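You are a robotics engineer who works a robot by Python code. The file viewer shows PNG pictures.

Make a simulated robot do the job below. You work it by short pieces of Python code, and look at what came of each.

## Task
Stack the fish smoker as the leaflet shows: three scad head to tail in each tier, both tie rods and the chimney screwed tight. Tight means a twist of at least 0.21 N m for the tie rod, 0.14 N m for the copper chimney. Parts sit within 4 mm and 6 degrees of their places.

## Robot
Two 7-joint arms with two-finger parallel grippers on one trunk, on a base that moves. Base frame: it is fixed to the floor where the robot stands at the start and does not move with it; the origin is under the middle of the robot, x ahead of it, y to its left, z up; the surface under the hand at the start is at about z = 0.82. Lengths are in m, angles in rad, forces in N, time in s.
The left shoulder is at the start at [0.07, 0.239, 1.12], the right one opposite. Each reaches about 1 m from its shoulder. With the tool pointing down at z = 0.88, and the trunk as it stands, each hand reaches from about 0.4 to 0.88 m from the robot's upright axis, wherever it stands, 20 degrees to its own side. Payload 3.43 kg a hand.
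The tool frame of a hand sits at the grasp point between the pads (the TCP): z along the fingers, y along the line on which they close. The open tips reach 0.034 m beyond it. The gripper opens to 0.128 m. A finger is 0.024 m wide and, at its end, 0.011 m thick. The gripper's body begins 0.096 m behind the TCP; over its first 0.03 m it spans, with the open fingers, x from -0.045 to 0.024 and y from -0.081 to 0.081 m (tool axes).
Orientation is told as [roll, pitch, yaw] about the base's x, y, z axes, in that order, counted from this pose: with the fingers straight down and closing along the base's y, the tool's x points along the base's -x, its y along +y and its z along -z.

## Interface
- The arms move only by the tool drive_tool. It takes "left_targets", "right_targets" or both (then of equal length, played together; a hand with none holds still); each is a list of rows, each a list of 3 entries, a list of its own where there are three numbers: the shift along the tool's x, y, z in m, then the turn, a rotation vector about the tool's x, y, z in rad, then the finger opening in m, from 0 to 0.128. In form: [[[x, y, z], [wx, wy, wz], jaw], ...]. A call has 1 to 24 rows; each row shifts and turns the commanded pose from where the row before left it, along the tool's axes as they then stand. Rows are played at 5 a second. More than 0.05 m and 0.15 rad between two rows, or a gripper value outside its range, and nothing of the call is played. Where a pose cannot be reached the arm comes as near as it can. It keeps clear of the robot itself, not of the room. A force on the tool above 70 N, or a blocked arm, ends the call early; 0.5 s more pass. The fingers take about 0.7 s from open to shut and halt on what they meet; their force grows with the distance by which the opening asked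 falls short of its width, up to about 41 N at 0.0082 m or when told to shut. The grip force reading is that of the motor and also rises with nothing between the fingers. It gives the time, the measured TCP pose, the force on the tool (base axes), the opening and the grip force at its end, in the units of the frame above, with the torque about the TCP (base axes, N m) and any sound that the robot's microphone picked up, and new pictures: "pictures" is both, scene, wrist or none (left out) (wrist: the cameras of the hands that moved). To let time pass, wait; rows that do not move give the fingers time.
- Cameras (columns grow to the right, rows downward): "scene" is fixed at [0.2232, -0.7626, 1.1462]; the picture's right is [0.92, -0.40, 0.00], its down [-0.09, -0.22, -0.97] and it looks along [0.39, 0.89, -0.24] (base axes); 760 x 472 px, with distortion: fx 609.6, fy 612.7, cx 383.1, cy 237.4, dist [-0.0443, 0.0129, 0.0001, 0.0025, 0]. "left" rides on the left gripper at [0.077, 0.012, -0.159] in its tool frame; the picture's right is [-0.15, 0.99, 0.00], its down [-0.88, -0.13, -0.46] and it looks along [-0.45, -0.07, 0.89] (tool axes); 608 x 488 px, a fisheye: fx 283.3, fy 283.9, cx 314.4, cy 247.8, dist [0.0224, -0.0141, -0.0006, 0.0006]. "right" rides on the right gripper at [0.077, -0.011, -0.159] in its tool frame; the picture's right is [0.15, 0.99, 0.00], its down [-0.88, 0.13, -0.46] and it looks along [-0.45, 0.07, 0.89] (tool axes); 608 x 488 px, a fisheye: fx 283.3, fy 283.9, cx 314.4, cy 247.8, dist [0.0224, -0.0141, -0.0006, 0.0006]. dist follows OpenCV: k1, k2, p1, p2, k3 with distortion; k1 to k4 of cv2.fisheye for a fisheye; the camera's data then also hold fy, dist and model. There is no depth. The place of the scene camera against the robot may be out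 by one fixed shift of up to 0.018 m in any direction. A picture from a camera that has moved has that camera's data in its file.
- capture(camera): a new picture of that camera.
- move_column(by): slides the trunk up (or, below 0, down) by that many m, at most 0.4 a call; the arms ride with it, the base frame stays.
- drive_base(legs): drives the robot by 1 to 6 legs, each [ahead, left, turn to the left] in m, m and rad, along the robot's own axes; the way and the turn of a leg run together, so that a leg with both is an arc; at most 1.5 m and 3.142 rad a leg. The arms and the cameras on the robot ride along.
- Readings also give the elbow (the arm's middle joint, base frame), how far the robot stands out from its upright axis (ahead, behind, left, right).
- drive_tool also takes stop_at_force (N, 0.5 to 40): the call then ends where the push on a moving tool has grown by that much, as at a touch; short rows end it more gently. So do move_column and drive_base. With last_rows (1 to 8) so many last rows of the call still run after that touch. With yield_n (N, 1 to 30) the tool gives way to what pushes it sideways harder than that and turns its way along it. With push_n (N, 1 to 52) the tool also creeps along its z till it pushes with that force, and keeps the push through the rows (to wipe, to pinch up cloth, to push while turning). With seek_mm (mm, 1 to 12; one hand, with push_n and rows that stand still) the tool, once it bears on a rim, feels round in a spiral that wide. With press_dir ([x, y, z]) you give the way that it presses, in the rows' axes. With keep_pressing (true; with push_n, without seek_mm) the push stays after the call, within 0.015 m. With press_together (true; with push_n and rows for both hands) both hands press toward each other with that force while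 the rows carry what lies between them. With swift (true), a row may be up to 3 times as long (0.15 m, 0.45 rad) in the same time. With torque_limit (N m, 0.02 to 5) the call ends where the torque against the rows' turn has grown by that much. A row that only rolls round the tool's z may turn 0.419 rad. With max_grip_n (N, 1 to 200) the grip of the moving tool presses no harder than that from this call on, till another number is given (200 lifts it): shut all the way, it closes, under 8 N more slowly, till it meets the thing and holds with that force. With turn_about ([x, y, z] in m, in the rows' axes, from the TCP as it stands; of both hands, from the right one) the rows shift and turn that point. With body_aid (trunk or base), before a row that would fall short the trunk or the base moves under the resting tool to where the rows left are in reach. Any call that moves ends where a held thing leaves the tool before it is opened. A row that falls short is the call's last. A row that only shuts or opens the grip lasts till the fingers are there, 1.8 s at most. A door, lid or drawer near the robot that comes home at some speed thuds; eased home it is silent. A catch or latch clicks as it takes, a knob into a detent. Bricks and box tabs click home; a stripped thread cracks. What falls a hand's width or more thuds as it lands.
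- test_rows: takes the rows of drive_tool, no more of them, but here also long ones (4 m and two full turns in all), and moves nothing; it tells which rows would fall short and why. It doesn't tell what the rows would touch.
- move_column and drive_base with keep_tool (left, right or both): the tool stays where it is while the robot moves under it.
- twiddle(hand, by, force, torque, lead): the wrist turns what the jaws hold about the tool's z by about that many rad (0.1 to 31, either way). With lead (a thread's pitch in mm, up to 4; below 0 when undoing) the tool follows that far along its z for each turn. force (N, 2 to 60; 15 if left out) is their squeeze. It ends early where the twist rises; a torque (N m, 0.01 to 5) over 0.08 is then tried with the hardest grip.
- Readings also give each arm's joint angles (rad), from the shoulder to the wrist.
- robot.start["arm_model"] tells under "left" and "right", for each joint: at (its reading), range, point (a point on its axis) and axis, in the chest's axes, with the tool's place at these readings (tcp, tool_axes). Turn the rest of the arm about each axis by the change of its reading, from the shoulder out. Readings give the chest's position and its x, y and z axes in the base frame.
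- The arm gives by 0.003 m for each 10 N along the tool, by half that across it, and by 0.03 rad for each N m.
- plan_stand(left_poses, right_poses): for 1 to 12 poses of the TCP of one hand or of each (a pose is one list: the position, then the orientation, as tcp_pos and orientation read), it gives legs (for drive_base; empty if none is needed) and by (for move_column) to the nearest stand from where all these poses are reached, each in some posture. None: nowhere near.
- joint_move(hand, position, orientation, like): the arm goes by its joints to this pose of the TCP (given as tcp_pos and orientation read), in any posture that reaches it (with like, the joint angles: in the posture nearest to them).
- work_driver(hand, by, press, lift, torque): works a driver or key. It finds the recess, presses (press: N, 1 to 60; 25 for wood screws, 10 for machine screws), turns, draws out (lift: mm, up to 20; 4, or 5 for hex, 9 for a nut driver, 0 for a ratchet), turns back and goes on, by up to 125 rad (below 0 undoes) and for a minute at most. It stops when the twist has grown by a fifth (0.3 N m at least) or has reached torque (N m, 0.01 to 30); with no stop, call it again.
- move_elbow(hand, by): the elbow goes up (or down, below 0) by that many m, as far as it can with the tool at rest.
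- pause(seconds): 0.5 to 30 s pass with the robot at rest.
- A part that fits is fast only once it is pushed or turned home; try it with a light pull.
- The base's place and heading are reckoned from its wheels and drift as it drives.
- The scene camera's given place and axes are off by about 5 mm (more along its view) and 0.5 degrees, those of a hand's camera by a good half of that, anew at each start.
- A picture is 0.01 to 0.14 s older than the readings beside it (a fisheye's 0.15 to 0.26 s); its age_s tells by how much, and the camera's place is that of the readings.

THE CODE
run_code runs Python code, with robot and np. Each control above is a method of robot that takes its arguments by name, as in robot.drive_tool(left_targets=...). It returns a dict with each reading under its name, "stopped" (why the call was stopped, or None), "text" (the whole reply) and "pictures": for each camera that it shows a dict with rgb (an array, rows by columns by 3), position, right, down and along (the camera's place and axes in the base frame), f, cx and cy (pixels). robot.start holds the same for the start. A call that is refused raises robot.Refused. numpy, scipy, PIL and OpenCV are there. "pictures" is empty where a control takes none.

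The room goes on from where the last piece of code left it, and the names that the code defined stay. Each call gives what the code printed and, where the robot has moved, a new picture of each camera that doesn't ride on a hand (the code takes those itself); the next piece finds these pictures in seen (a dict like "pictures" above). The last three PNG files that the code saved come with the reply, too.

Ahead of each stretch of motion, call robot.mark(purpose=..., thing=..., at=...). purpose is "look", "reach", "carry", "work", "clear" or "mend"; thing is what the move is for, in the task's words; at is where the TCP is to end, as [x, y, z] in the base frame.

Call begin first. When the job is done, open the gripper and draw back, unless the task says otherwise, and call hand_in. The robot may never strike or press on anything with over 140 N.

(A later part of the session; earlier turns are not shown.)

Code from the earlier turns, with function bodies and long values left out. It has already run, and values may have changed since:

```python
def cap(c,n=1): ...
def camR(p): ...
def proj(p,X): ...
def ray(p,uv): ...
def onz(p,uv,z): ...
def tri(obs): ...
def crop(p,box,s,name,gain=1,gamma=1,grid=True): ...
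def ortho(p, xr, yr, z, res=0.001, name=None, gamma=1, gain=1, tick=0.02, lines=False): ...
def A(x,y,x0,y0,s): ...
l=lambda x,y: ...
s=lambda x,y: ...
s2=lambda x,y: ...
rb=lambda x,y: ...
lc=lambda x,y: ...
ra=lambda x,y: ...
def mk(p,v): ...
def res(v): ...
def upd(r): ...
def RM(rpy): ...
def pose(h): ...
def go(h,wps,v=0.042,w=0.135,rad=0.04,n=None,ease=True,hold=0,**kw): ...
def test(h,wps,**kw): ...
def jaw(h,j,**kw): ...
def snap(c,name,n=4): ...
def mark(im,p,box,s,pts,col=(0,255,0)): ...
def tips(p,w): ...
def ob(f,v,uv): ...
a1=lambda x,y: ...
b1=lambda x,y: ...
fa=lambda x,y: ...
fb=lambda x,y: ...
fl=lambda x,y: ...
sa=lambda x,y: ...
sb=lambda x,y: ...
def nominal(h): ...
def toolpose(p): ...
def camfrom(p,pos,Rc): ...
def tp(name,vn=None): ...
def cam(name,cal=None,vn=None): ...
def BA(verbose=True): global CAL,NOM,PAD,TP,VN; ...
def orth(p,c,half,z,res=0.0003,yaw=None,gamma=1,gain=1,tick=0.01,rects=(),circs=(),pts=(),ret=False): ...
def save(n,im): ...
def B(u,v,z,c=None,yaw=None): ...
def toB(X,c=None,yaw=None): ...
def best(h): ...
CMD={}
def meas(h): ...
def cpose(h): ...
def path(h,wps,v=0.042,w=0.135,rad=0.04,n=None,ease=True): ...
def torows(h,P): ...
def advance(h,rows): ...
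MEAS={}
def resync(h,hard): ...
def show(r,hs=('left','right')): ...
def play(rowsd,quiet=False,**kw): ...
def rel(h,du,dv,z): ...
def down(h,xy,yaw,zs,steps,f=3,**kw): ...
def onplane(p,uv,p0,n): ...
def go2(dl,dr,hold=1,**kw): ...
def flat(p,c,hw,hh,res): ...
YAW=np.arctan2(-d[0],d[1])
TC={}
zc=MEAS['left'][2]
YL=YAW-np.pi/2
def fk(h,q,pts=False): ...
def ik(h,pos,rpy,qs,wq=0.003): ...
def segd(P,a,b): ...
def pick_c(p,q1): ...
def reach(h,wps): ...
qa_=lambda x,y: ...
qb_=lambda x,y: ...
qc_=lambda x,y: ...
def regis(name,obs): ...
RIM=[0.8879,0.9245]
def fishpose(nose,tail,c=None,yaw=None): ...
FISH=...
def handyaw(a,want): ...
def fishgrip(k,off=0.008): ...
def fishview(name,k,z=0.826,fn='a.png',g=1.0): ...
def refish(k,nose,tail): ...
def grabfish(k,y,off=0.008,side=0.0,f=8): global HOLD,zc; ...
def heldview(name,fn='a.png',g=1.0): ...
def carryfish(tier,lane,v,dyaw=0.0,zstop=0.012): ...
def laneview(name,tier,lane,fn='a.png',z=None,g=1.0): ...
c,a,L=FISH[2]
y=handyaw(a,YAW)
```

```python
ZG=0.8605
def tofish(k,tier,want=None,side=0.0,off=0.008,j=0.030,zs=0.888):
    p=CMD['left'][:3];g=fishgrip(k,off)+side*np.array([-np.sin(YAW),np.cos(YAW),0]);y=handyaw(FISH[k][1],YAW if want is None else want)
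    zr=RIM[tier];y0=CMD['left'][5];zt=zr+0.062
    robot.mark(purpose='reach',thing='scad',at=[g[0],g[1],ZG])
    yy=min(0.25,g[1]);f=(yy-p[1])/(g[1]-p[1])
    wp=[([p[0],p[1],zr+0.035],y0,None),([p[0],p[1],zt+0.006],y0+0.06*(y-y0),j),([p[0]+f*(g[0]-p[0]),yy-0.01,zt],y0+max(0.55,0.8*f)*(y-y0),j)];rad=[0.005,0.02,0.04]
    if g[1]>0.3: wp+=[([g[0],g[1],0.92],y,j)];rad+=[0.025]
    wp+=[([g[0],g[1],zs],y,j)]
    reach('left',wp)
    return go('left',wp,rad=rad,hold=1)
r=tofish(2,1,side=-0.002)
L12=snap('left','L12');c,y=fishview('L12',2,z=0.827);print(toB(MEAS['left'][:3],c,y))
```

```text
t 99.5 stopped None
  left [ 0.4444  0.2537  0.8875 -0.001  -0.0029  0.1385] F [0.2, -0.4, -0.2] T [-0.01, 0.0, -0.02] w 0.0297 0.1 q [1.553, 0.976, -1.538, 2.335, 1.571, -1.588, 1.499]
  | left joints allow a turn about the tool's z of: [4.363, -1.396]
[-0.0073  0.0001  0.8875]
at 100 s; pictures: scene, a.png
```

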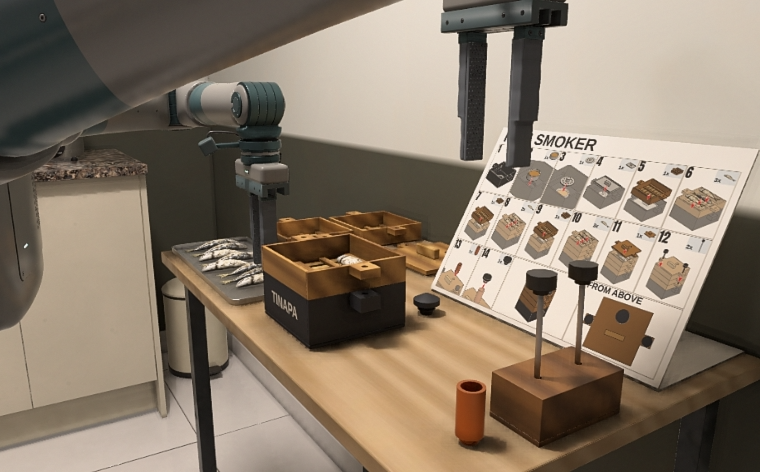

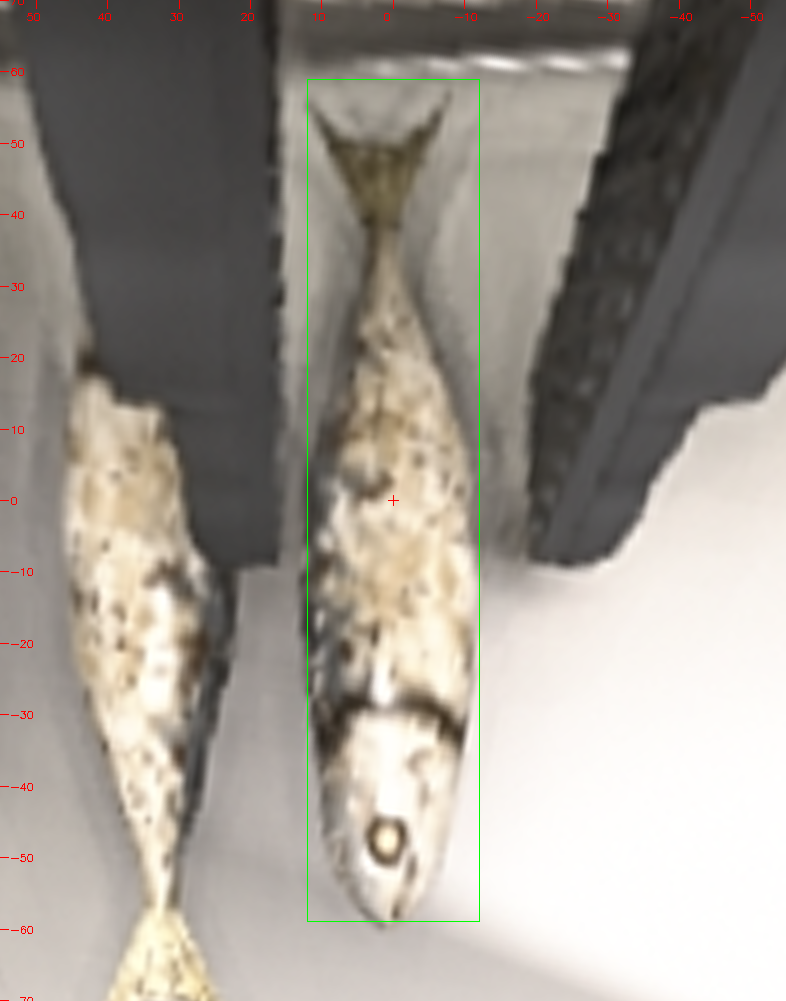

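```python
y=handyaw(FISH[2][1],YAW);c=FISH[2][0]
robot.mark(purpose='reach',thing='scad',at=B(-0.009,-0.004,ZG,c,y).tolist())
P=[np.r_[B(-0.009,v,z,c,y),0,0,y-0.006,0.030] for v,z in((-0.0015,0.881),(-0.002,0.875),(-0.002,0.871),(-0.0022,0.868),(-0.003,0.865),(-0.0037,0.8625),(-0.004,ZG))]
r=play({'left':torows('left',P)},stop_at_force=3)
if not r['stopped']:
    r=jaw('left',0.0,max_grip_n=8);zc=MEAS['left'][2]
L13=snap('left','L13');heldview('L13');crop(L13,(200,100,520,320),4,'b.png')
```

```text
t 101.3 stopped stopped in row 6 (left hand): the force on the tool changed by as much as was asked; the commanded pose now lies on the row's line, as far along as the tool got
  left [ 0.4432  0.2529  0.8715  0.0004 -0.0007  0.1281] F [0.0, -0.7, -0.3] T [0.0, -0.03, 0.01] w 0.0297 0.1 q [1.517, 0.974, -1.552, 2.337, 1.527, -1.573, 1.492]
  | left joints allow a turn about the tool's z of: [4.363, -1.396]
  | stopped in row 6 (left hand): the force on the tool changed by as much as was asked; the commanded pose now lies on the row's line, as far along as the tool got
at 101 s; pictures: scene, a.png, b.png
```

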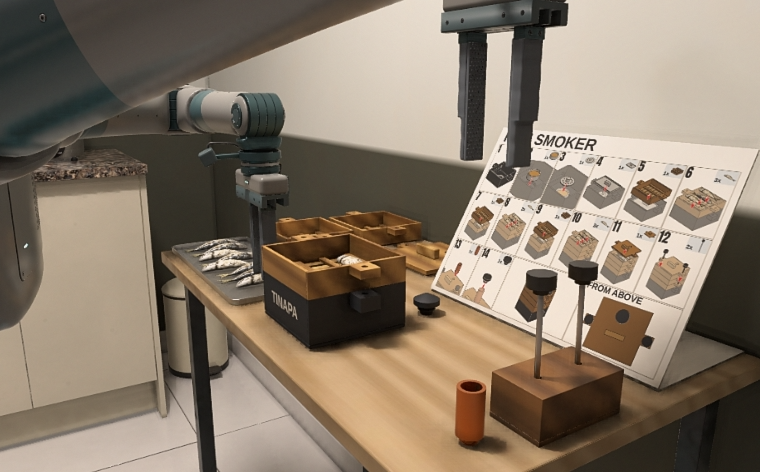

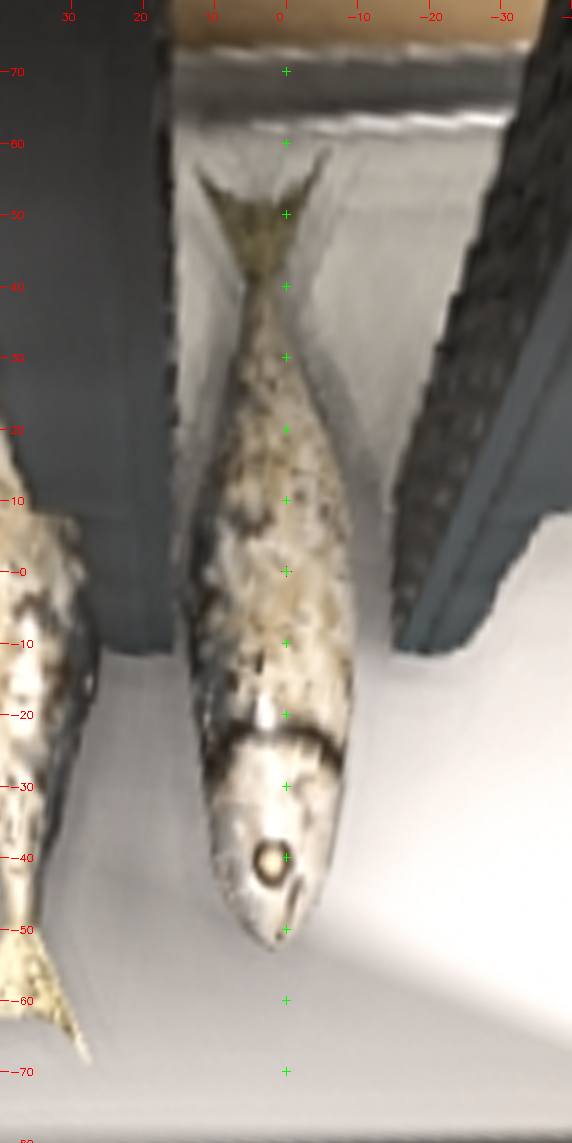

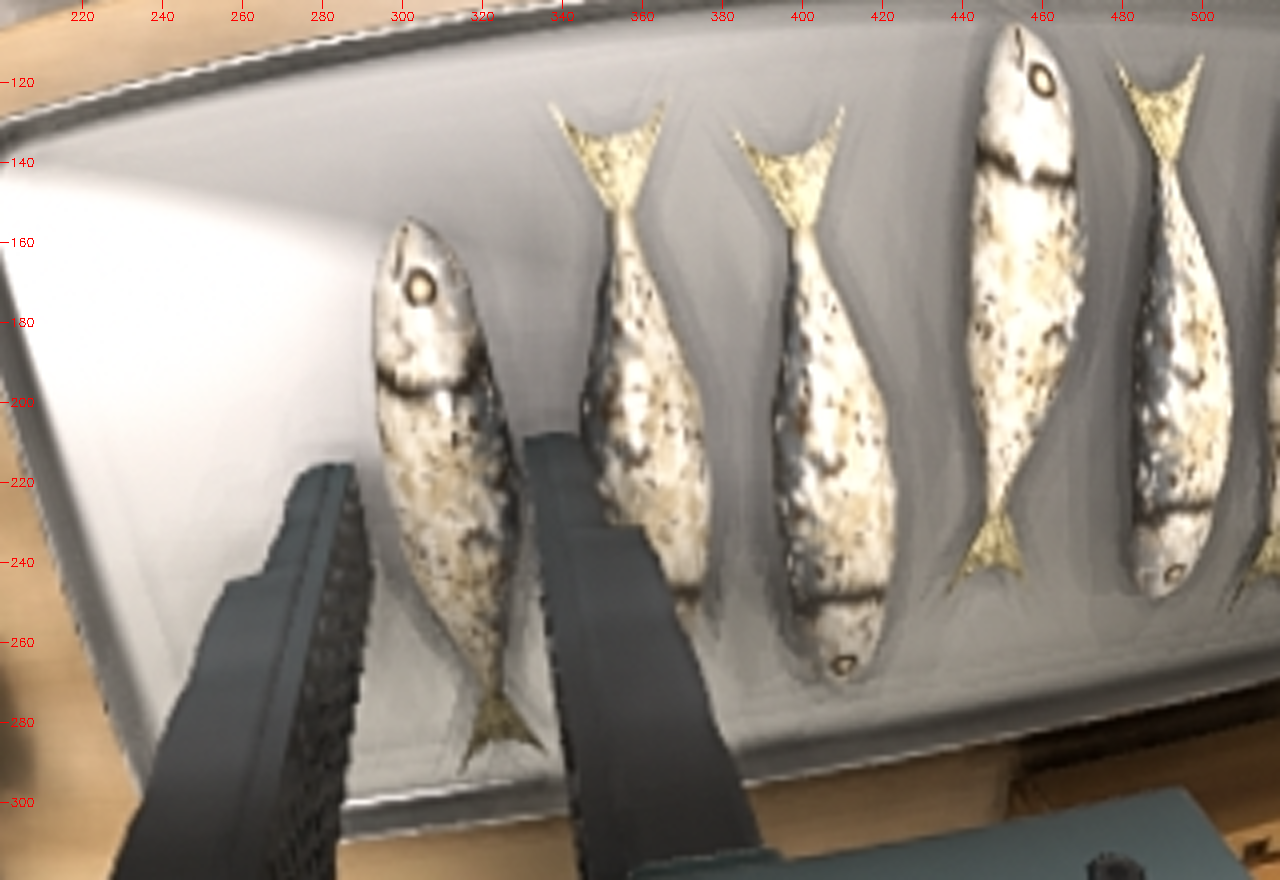

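```python
robot.mark(purpose='mend',thing='scad',at=B(-0.009,-0.005,ZG,c,y).tolist())
pts=[(-0.011,-0.001,0.8745),(-0.024,-0.002,0.875),(-0.036,-0.0025,0.874),(-0.040,-0.0025,0.870),(-0.040,-0.0025,0.866),(-0.040,-0.003,0.862),(-0.040,-0.0065,ZG),(-0.039,-0.010,ZG),(-0.036,-0.0105,ZG),(-0.028,-0.008,ZG),(-0.020,-0.006,ZG),(-0.013,-0.0053,ZG),(-0.009,-0.005,ZG)]
P=[np.r_[B(u,v,z,c,y),0,0,y,0.030] for u,v,z in pts]
r=play({'left':torows('left',P)},stop_at_force=3)
print(toB(MEAS['left'][:3],c,y))
zc=MEAS['left'][2]
L13=snap('left','L13');heldview('L13');crop(L13,(200,100,520,320),4,'b.png')
```

```text
t 105.3 stopped None
  left [ 0.4433  0.2483  0.8601 -0.0022  0.002   0.1375] F [0.7, -0.2, 0.3] T [-0.01, 0.01, 0.04] w 0.0297 0.1 q [1.489, 0.962, -1.55, 2.335, 1.503, -1.567, 1.51]
  | left joints allow a turn about the tool's z of: [4.363, -1.396]
[-0.0091 -0.0051  0.8601]
at 105 s; pictures: scene, a.png, b.png
```

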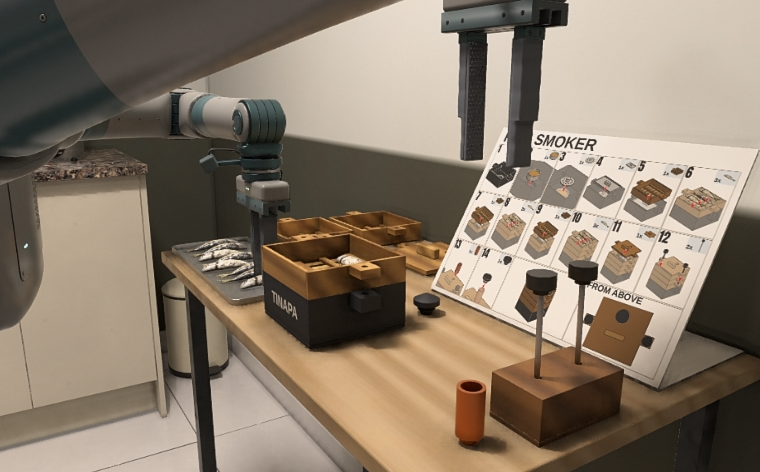

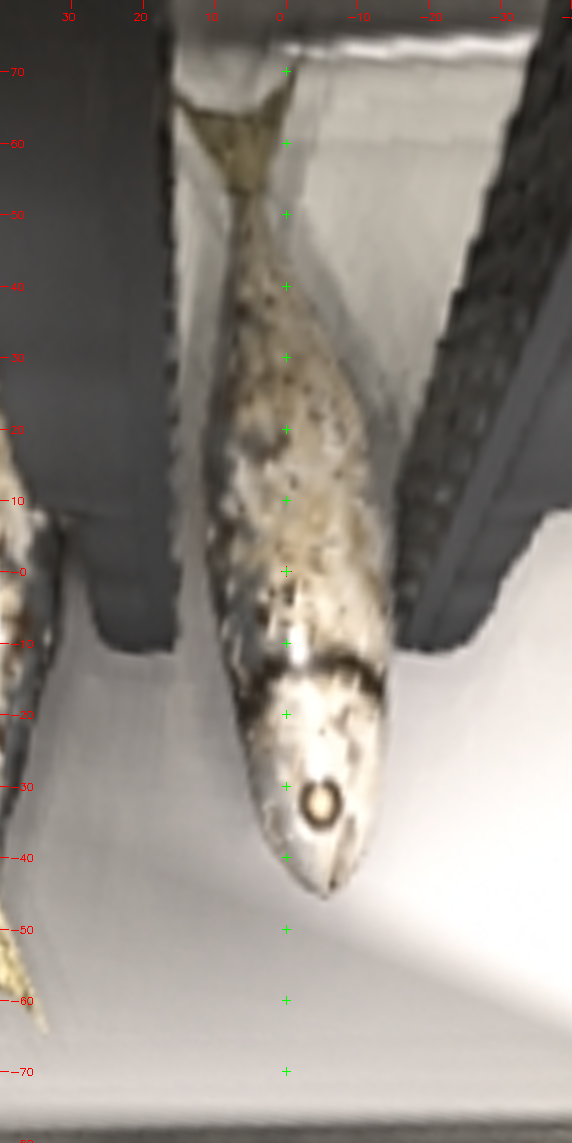

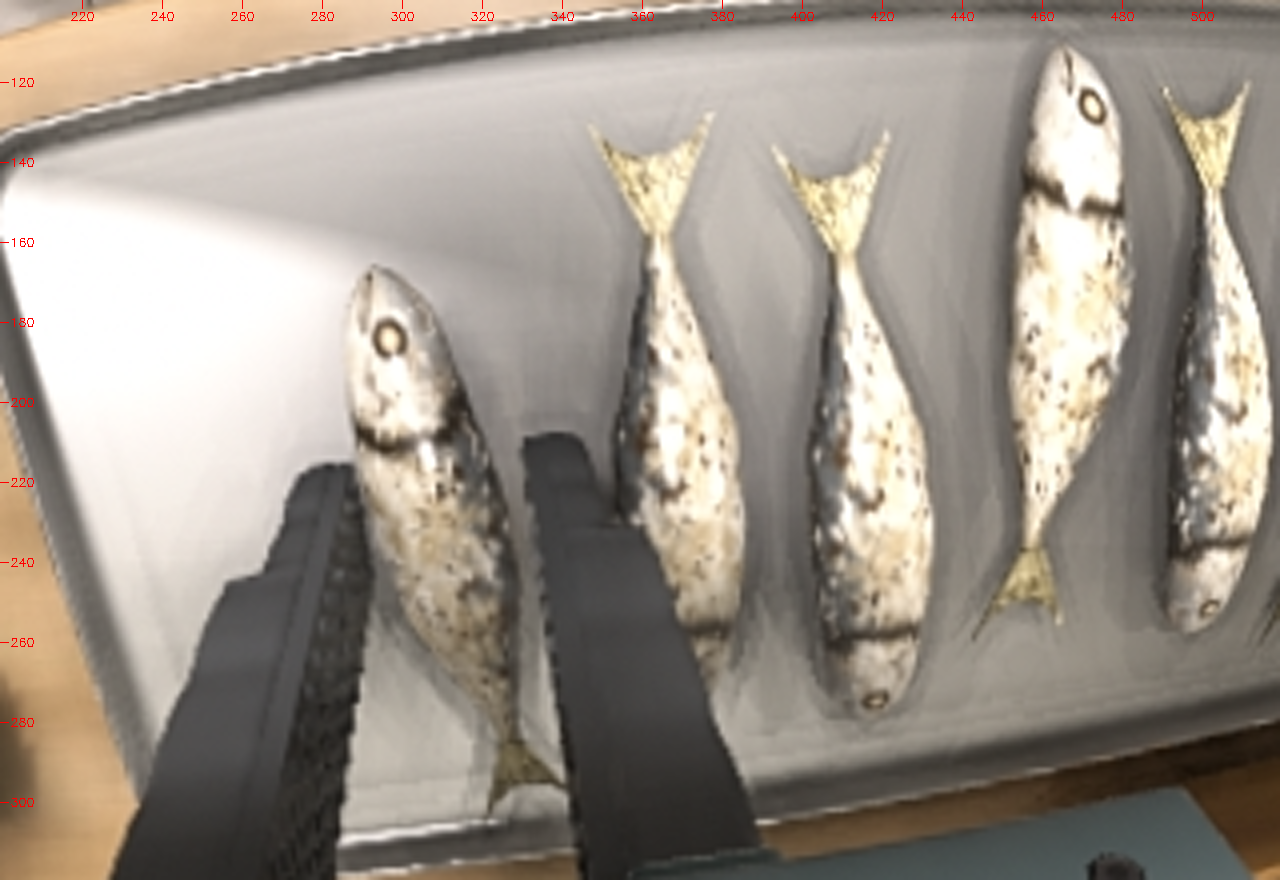

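```python
robot.mark(purpose='reach',thing='scad',at=B(-0.006,-0.0065,ZG,c,y).tolist())
P=[np.r_[B(-0.0075,-0.006,ZG,c,y),0,0,y+0.05,0.030],np.r_[B(-0.006,-0.0065,ZG,c,y),0,0,y+0.10,0.030]]
r=play({'left':torows('left',P)+[[[0,0,0],[0,0,0],0.0]]},max_grip_n=8);zc=MEAS['left'][2]
L14=snap('left','L14');heldview('L14')
```

```text
t 106.7 stopped None
  left [ 0.4466  0.2472  0.8589  0.0049 -0.0002  0.2343] F [-0.9, 0.2, -0.3] T [-0.02, -0.02, 0.0] w 0.024 5.1 q [1.485, 0.951, -1.546, 2.325, 1.501, -1.576, 1.607]
  | left joints allow a turn about the tool's z of: [4.538, -1.396]
at 107 s; pictures: scene, a.png
```

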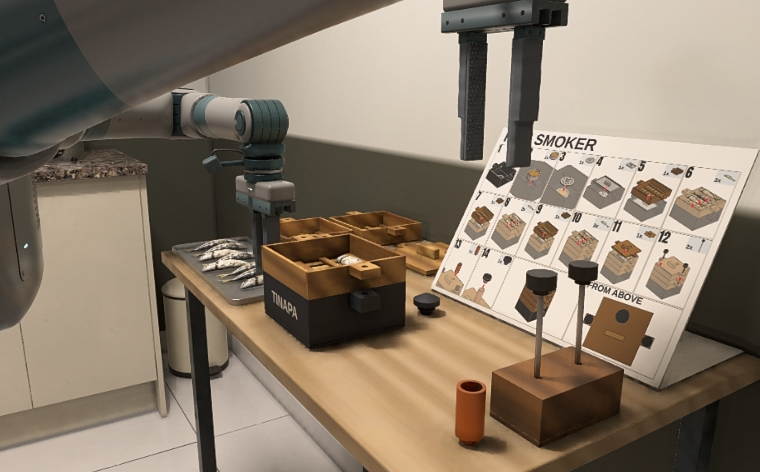

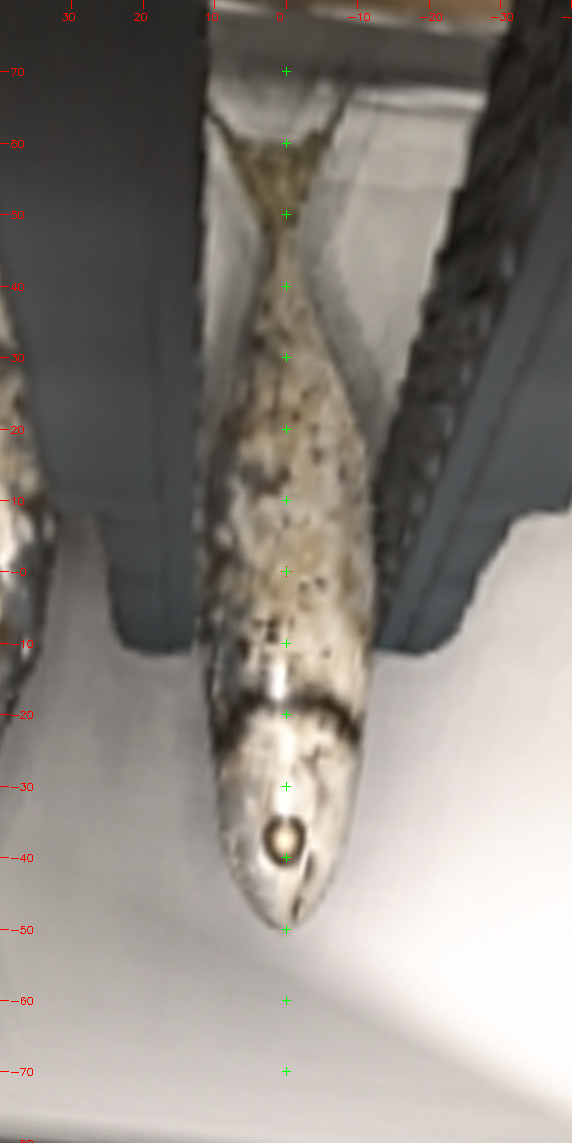

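```python
def setfish(tier,lane,v,du=0,dv=0):
    zr=RIM[tier];m=toB(MEAS['left'][:3]);cm=toB(CMD['left'][:3])
    xy=B(0.041*lane+du+0.5*(cm[0]-m[0])*0,v+dv,0)
    r=down('left',xy,CMD['left'][5],[zr+0.0062],[0.0025],f=2.5)
    print('at',toB(MEAS['left'][:3]));return r
def letgo():
    robot.mark(purpose='clear',thing='scad',at=(CMD['left'][:3]+[0,0,0.055]).tolist())
    return play({'left':[[[0,0,0],[0,0,0],0.030]]},quiet=True)
r=carryfish(1,-1,0.009)
r=setfish(1,-1,0.009)
L15=snap('left','L15');laneview('L15',1,-1,g=0.8)
```

```text
t 110.6 stopped None
  left [ 0.4545  0.0498  0.9404  0.0008 -0.0032 -1.414 ] F [0.1, 0.0, -0.6] T [-0.01, 0.0, -0.03] w 0.024 5.1 q [1.585, 0.419, -1.414, 2.152, 1.667, -1.696, 0.325]
  | left joints allow a turn about the tool's z of: [3.316, -2.618]
t 111.9 stopped None
  left [ 0.4542  0.0497  0.9309 -0.0008 -0.003  -1.4147] F [-0.6, 1.1, -0.9] T [0.03, 0.0, -0.04] w 0.024 5.0 q [1.571, 0.419, -1.426, 2.157, 1.648, -1.689, 0.326]
  | left joints allow a turn about the tool's z of: [3.316, -2.618]
at [-0.0409  0.0089  0.9309]
at 112 s; pictures: scene, a.png
```

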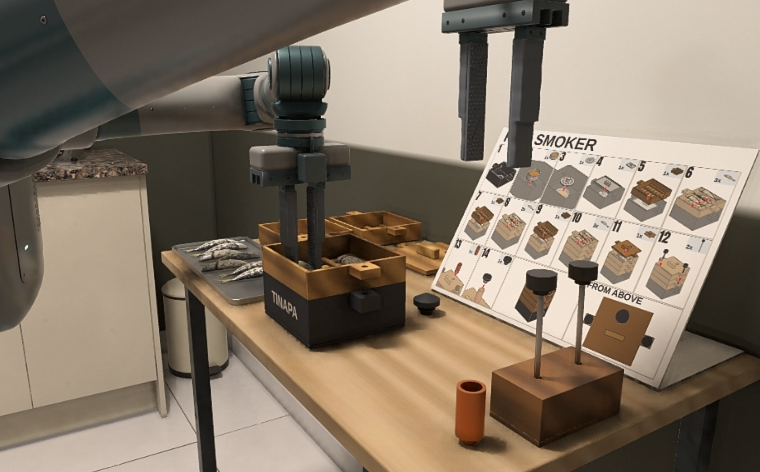

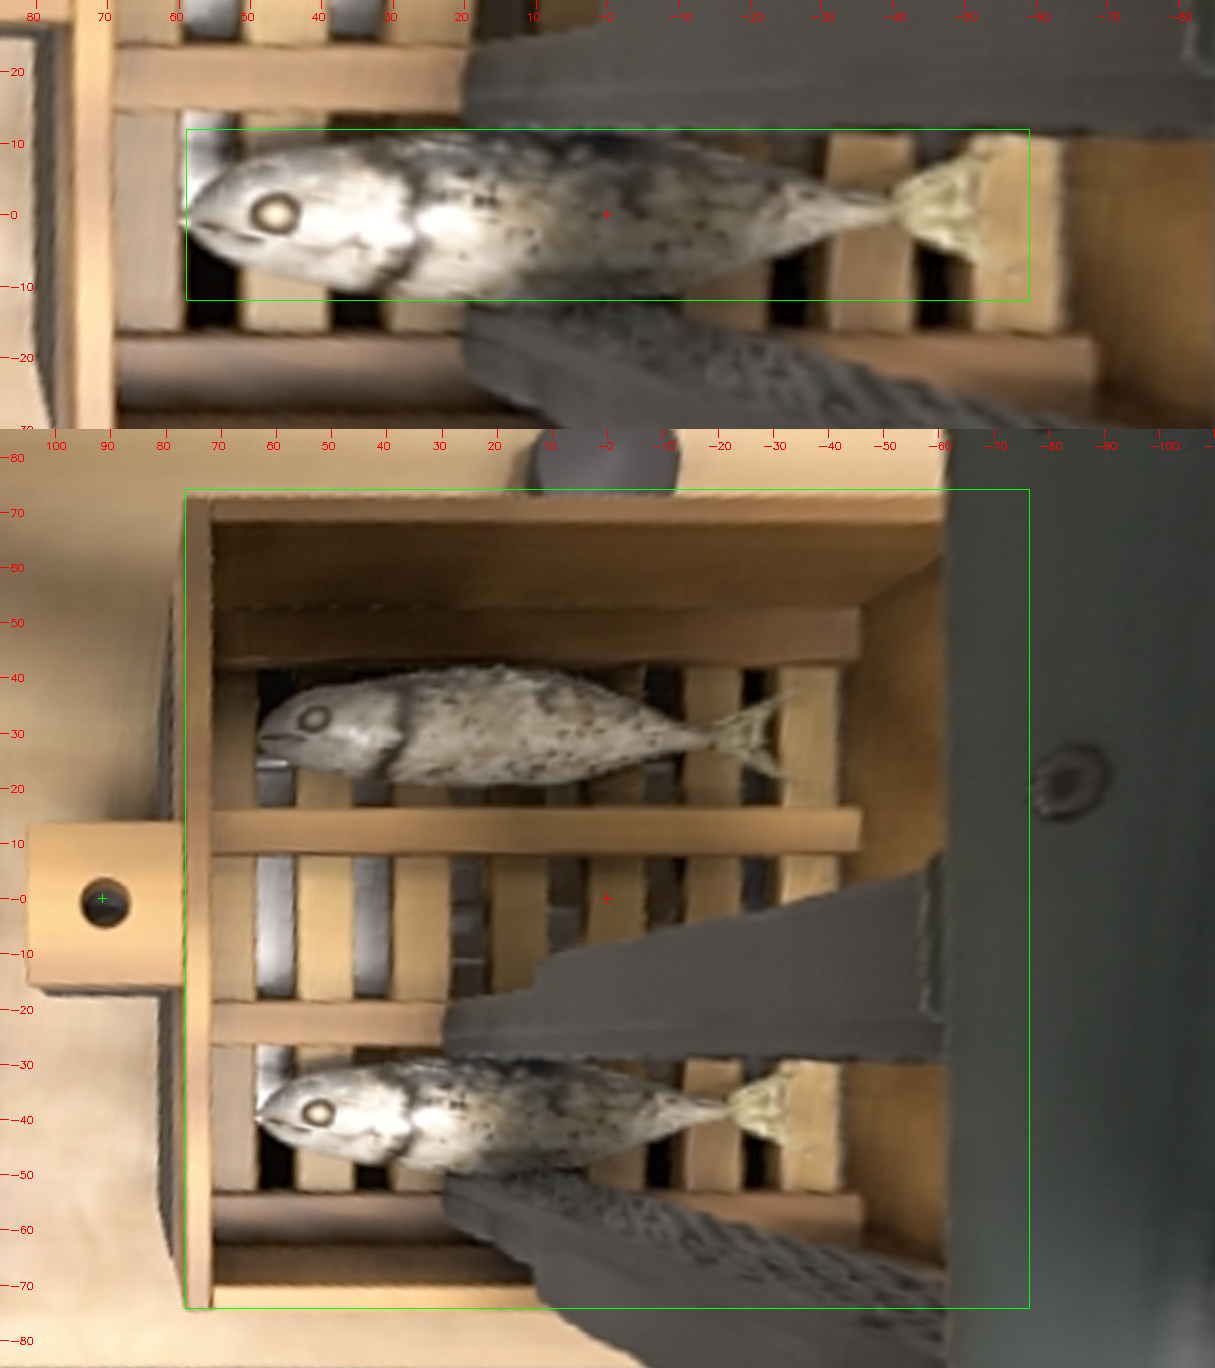

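```python
r=letgo()
L16=snap('left','L16',2);laneview('L16',1,-1,'b.png',z=0.895,g=0.8)
r=tofish(3,1,side=-0.001)
L17=snap('left','L17');c,y=fishview('L17',3,z=0.826);print(toB(MEAS['left'][:3],c,y))
```

```text
t 115.9 stopped None
  left [0.4401 0.2844 0.8904 0.0033 0.001  0.1499] F [-0.9, -0.1, 0.3] T [-0.05, 0.01, -0.02] w 0.0298 0.1 q [1.518, 1.054, -1.484, 2.337, 1.58, -1.621, 1.433]
  | left joints allow a turn about the tool's z of: [4.363, -1.571]
[ 0.0077 -0.0008  0.8904]
at 116 s; pictures: scene, b.png, a.png
```

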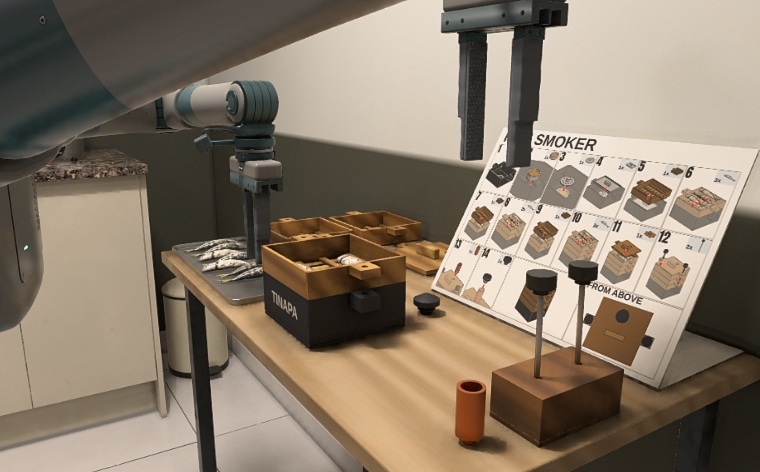

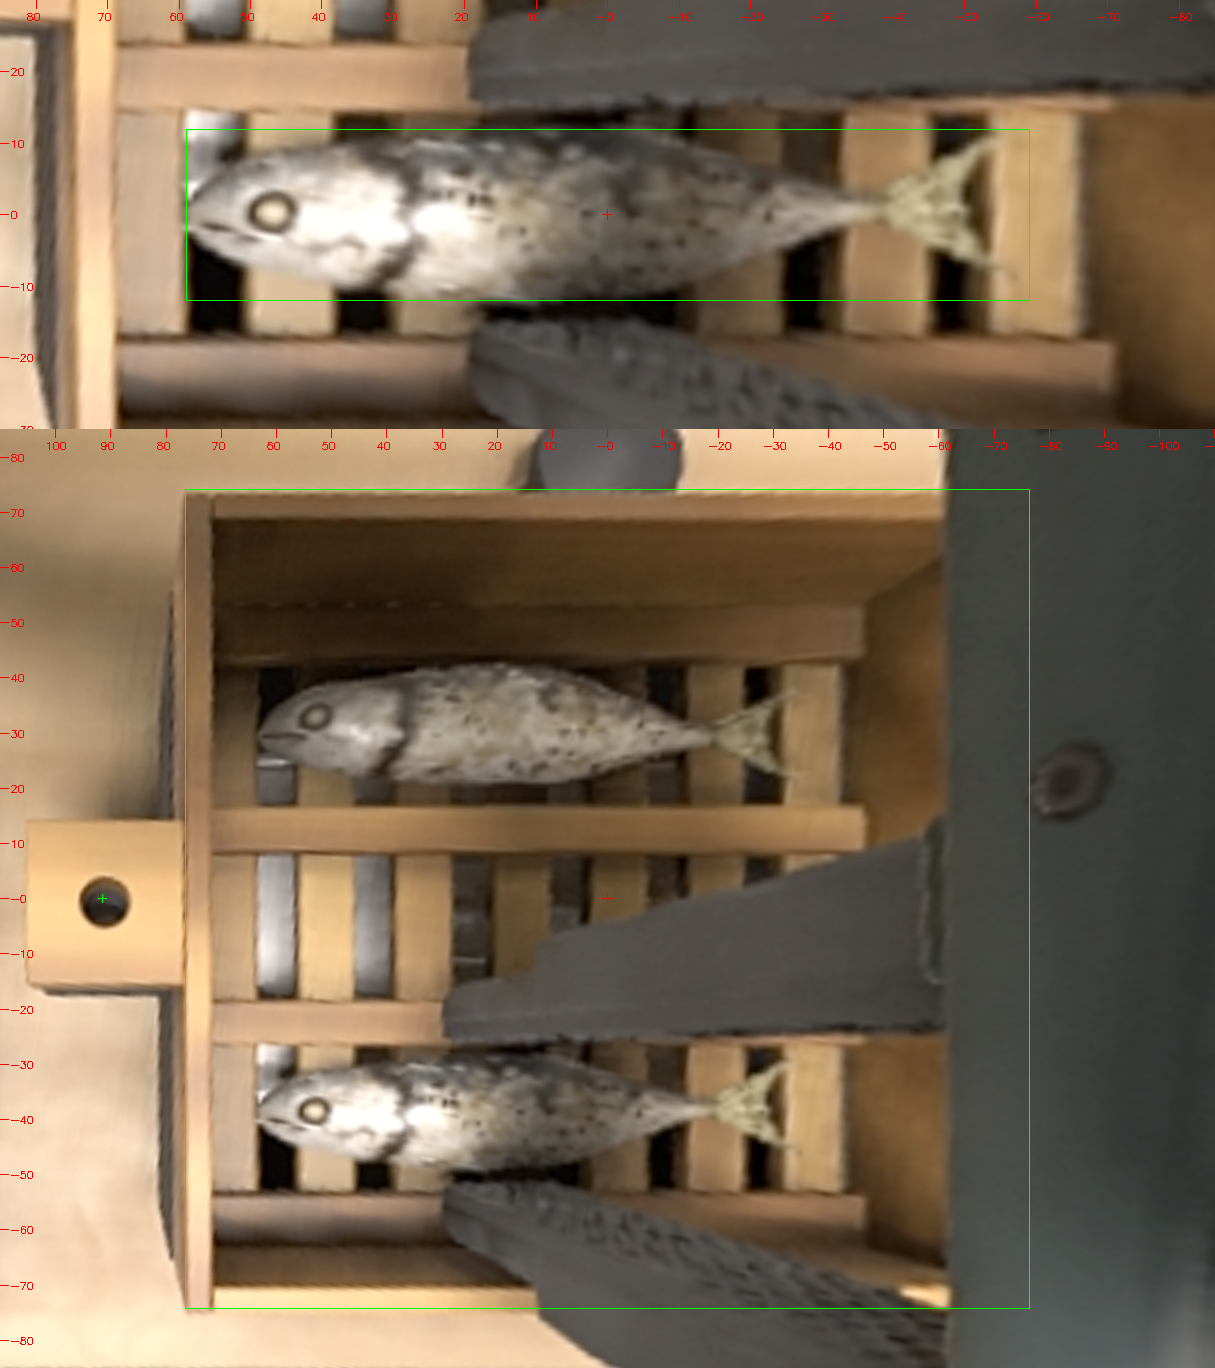

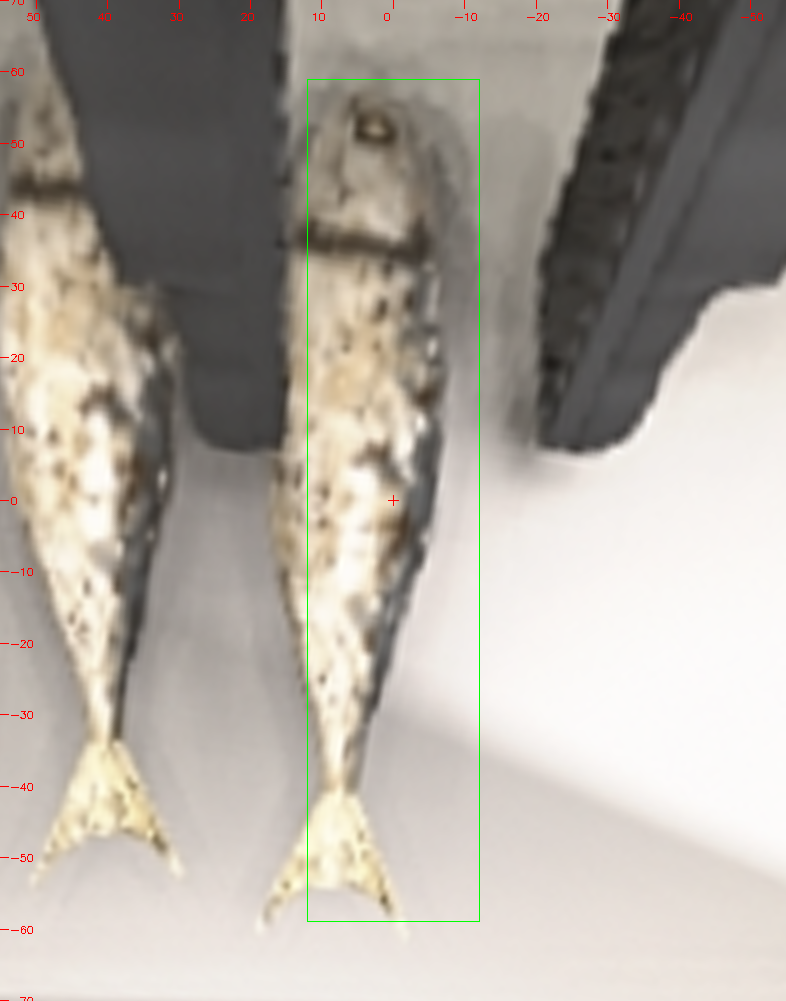

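```python
def slidegrab(c,y,pts,dy=0.0,j=0.030):
    global zc
    robot.mark(purpose='reach',thing='scad',at=B(*pts[-1],c,y).tolist())
    y0=CMD['left'][5];n=len(pts)
    P=[np.r_[B(u,v,z,c,y),0,0,y0+(y+dy-y0)*min(1,(i+1)/3),j] for i,(u,v,z) in enumerate(pts)]
    r=play({'left':torows('left',P)},stop_at_force=3);print(toB(MEAS['left'][:3],c,y))
    if r['stopped']: return r
    r=jaw('left',0.0,max_grip_n=8);zc=MEAS['left'][2];return r
r=slidegrab(c,y,[(-0.002,0.002,0.884),(-0.014,0.004,0.877),(-0.019,0.0045,0.871),(-0.019,0.0042,0.866),(-0.016,0.0035,0.8615),(-0.009,0.0028,ZG),(-0.001,0.0022,ZG),(0.006,0.002,ZG)],dy=-0.04)
L18=snap('left','L18');heldview('L18');crop(L18,(200,100,520,320),4,'b.png')
```

```text
t 119.0 stopped None
  left [0.4381 0.2855 0.8599 0.0037 0.0052 0.116 ] F [0.3, 0.5, 1.2] T [0.01, 0.0, -0.03] w 0.0298 0.1 q [1.503, 1.061, -1.545, 2.339, 1.525, -1.573, 1.393]
  | left joints allow a turn about the tool's z of: [4.363, -1.571]
[0.0059 0.0006 0.8599]
t 120.0 stopped None
  left [ 0.4381  0.2867  0.86   -0.0012  0.0015  0.1165] F [-0.26, 0.02, 0.19] T [-0.01, -0.03, -0.02] w 0.0233 9.0 q [1.501, 1.065, -1.543, 2.342, 1.522, -1.569, 1.391]
  | left joints allow a turn about the tool's z of: [4.363, -1.571]
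at 120 s; pictures: scene, a.png, b.png
```

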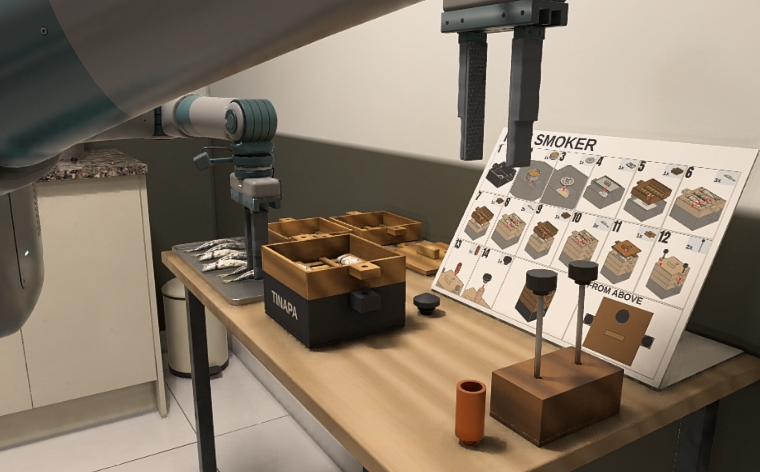

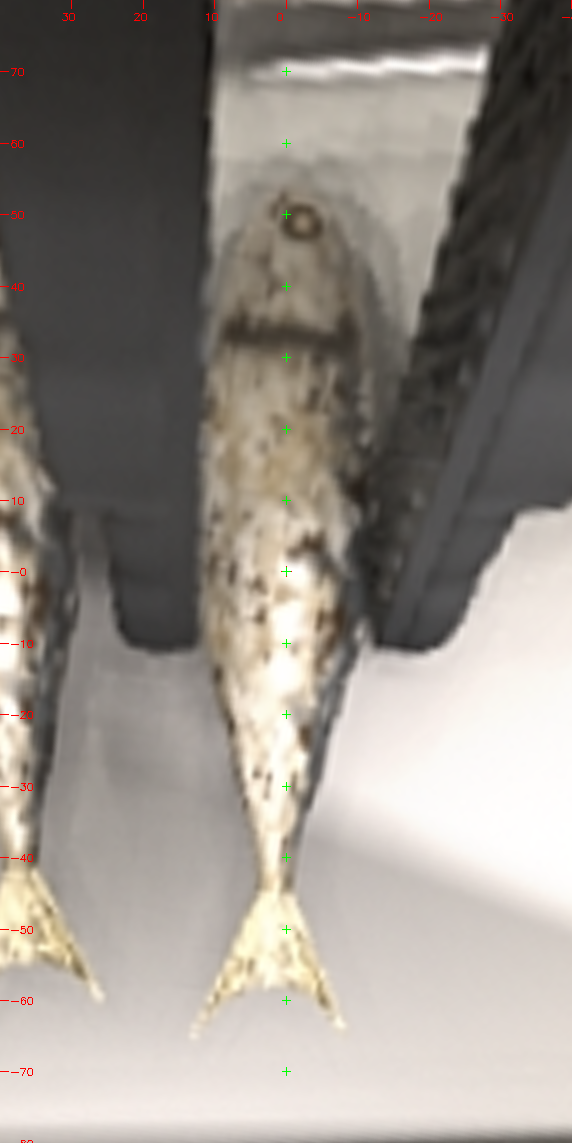

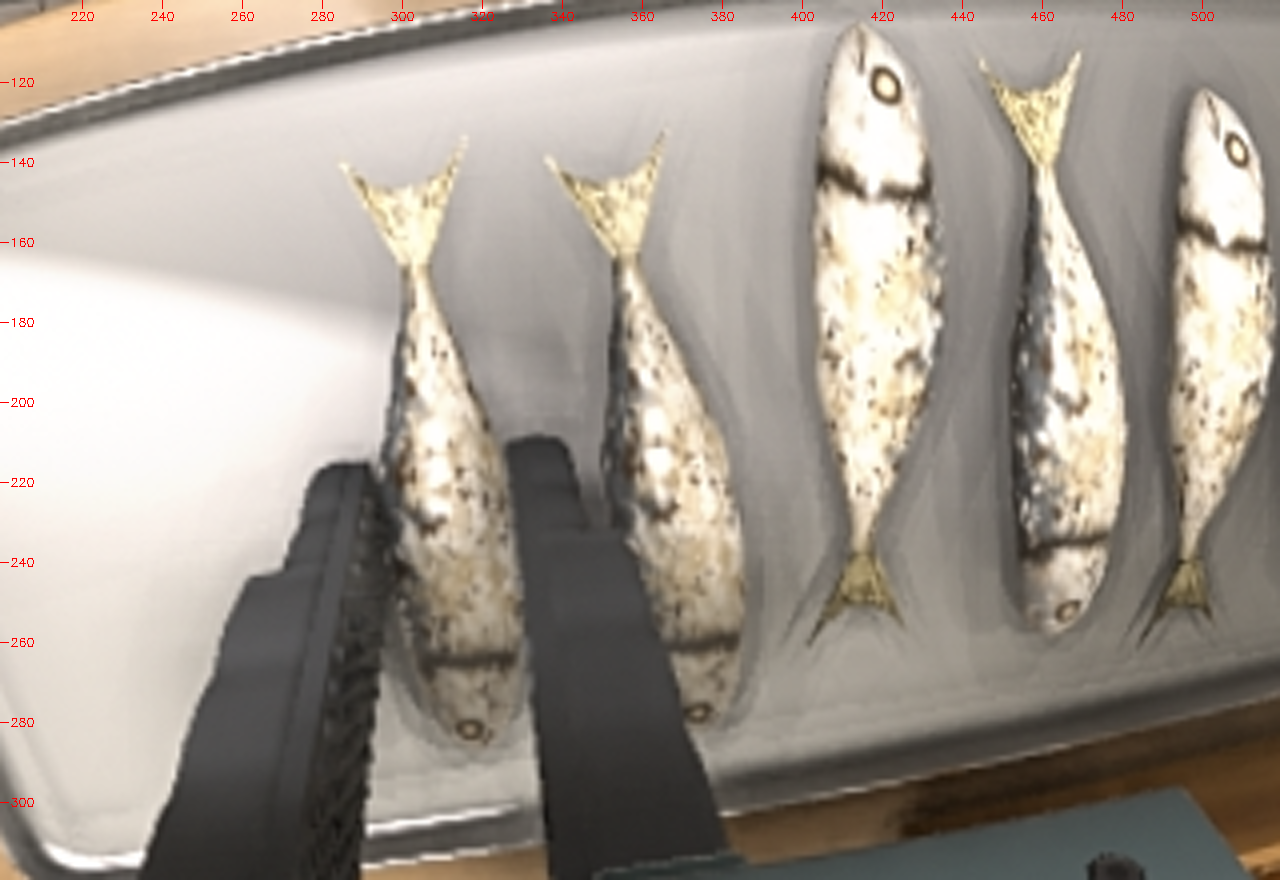

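```python
r=carryfish(1,0,-0.006,dyaw=0.02)
r=setfish(1,0,-0.006,du=-0.0008)
L19=snap('left','L19');laneview('L19',1,0,g=0.8)
```

```text
t 124.3 stopped None
  left [ 0.4975  0.0406  0.94    0.0035  0.0046 -1.3976] F [-0.2, 0.0, 0.3] T [-0.01, -0.01, -0.02] w 0.0233 9.5 q [1.614, 0.396, -1.428, 2.011, 1.67, -1.702, 0.227]
  | left joints allow a turn about the tool's z of: [3.142, -2.793]
t 125.5 stopped None
  left [ 0.4965  0.0418  0.9308  0.003   0.0046 -1.3969] F [0.5, 0.7, 0.1] T [0.0, 0.0, -0.01] w 0.0233 9.2 q [1.599, 0.398, -1.438, 2.019, 1.653, -1.695, 0.23]
  | left joints allow a turn about the tool's z of: [3.142, -2.793]
at [-0.0004 -0.0054  0.9308]
at 125 s; pictures: scene, a.png
```

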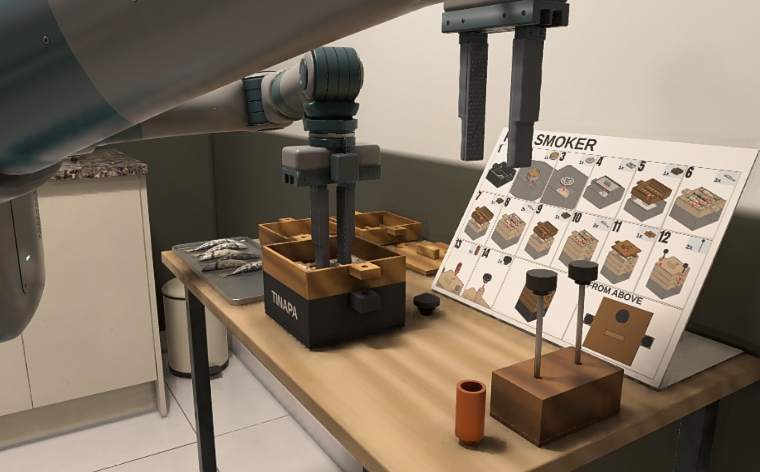

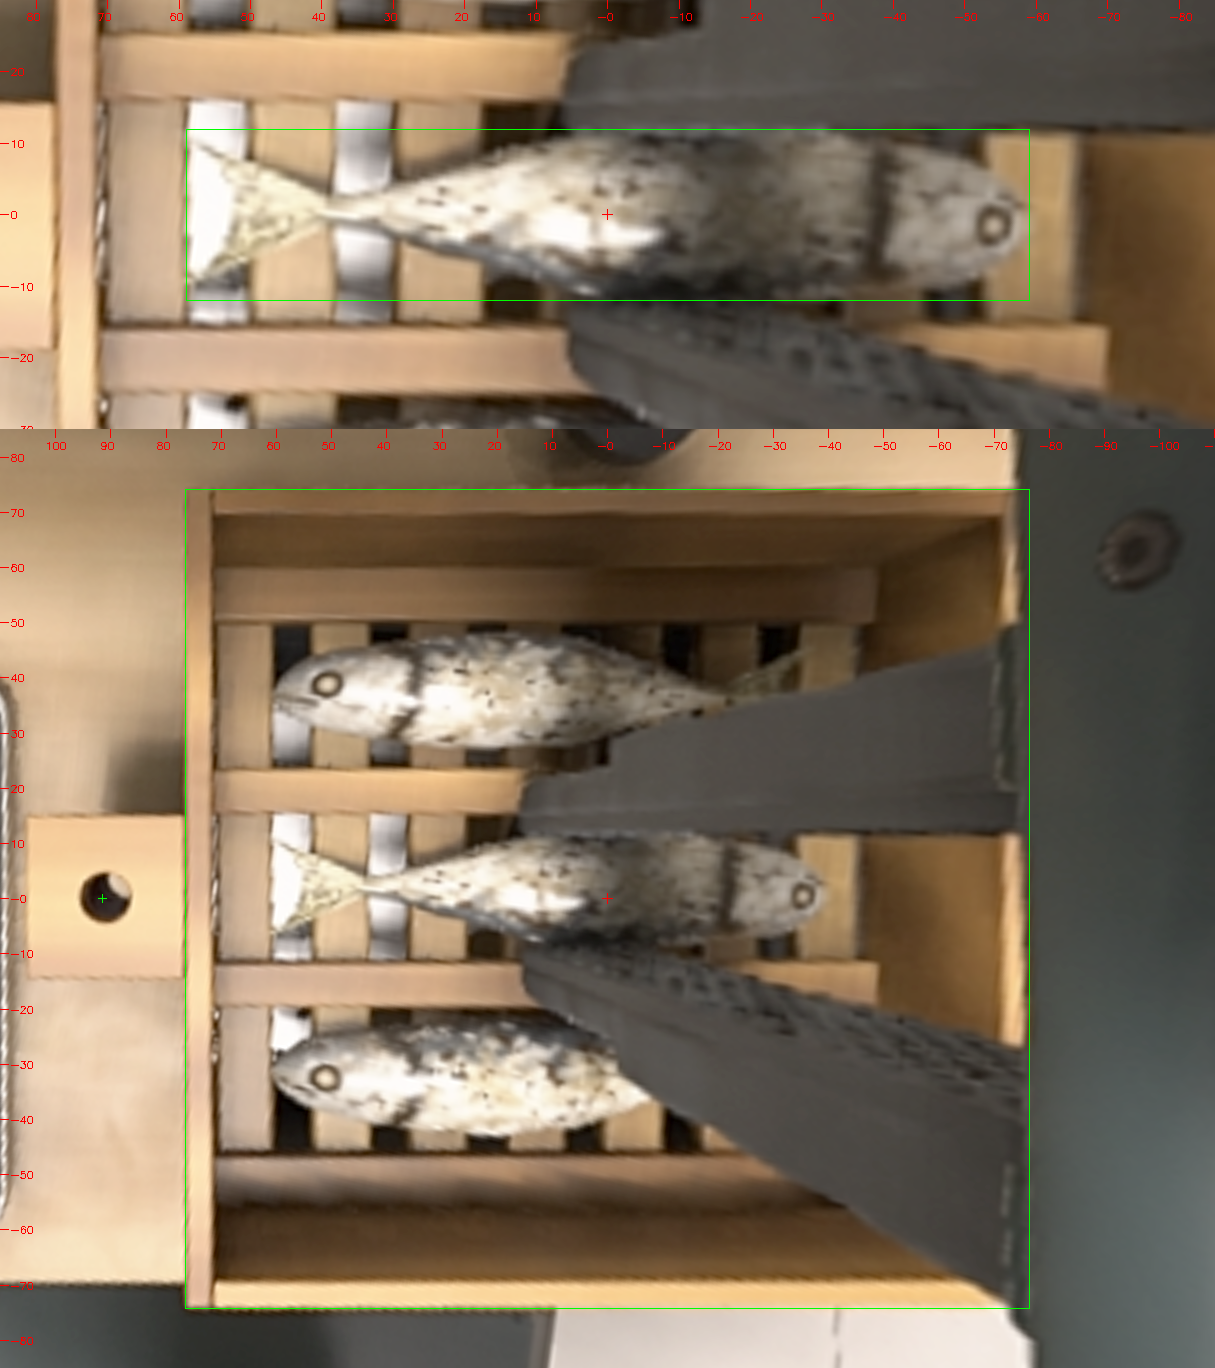

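```python
r=letgo()
def totier(k,tier):
    p=CMD['left'][:3];c,y=TC[k];g=B(-0.0722,0,0.873,c,y);zr=RIM[tier];y0=CMD['left'][5]
    robot.mark(purpose='reach',thing='tier',at=g.tolist())
    f=(0.22-p[1])/(g[1]-p[1])
    wp=[([p[0],p[1],zr+0.035],y0,None),([p[0],p[1],zr+0.066],y0,0.026),([p[0]+f*(g[0]-p[0]),0.22,zr+0.062],y-np.pi/2,0.026),([g[0],g[1],0.94],y-np.pi/2,0.026),([g[0],g[1],0.905],y-np.pi/2,0.026)]
    reach('left',wp+[(g,y-np.pi/2,0.026),(g+[0,0,0.1],YL,0.026),(B(-0.0722,0,zr+0.1),YL,0.026),(B(-0.0722,0,zr+0.05),YL,0.026)])
    return go('left',wp,rad=[0.005,0.02,0.04,0.025],hold=1)
def tierview(name,c,y,z=None,fn='a.png'):
    save(fn,orth(cam(name),c,(0.09,0.11),c[2] if z is None else z,0.0002,yaw=y,gamma=0.8,rects=[(-.0742,.0742,-.0765,.0765)],pts=[(0,.0915),(0,-.0915)]))
r=totier('T2',1)
L20=snap('left','L20');tierview('L20',*TC['T2']);print(toB(MEAS['left'][:3],*TC['T2']))
R20=snap('right','R20');crop(R20,(400,90,590,260),6,'b.png',gamma=0.7)
```

```text
t 130.4 stopped None
  left [ 0.5128  0.4643  0.9058  0.002  -0.0042 -1.4237] F [0.2, 0.1, 0.3] T [-0.01, 0.01, 0.0] w 0.0262 0.1 q [1.417, 1.281, -1.323, 1.941, 1.566, -1.676, -0.77]
  | left joints allow a turn about the tool's z of: [2.094, -3.665]
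[-0.0697  0.0008  0.9058]
at 130 s; pictures: scene, a.png, b.png
```

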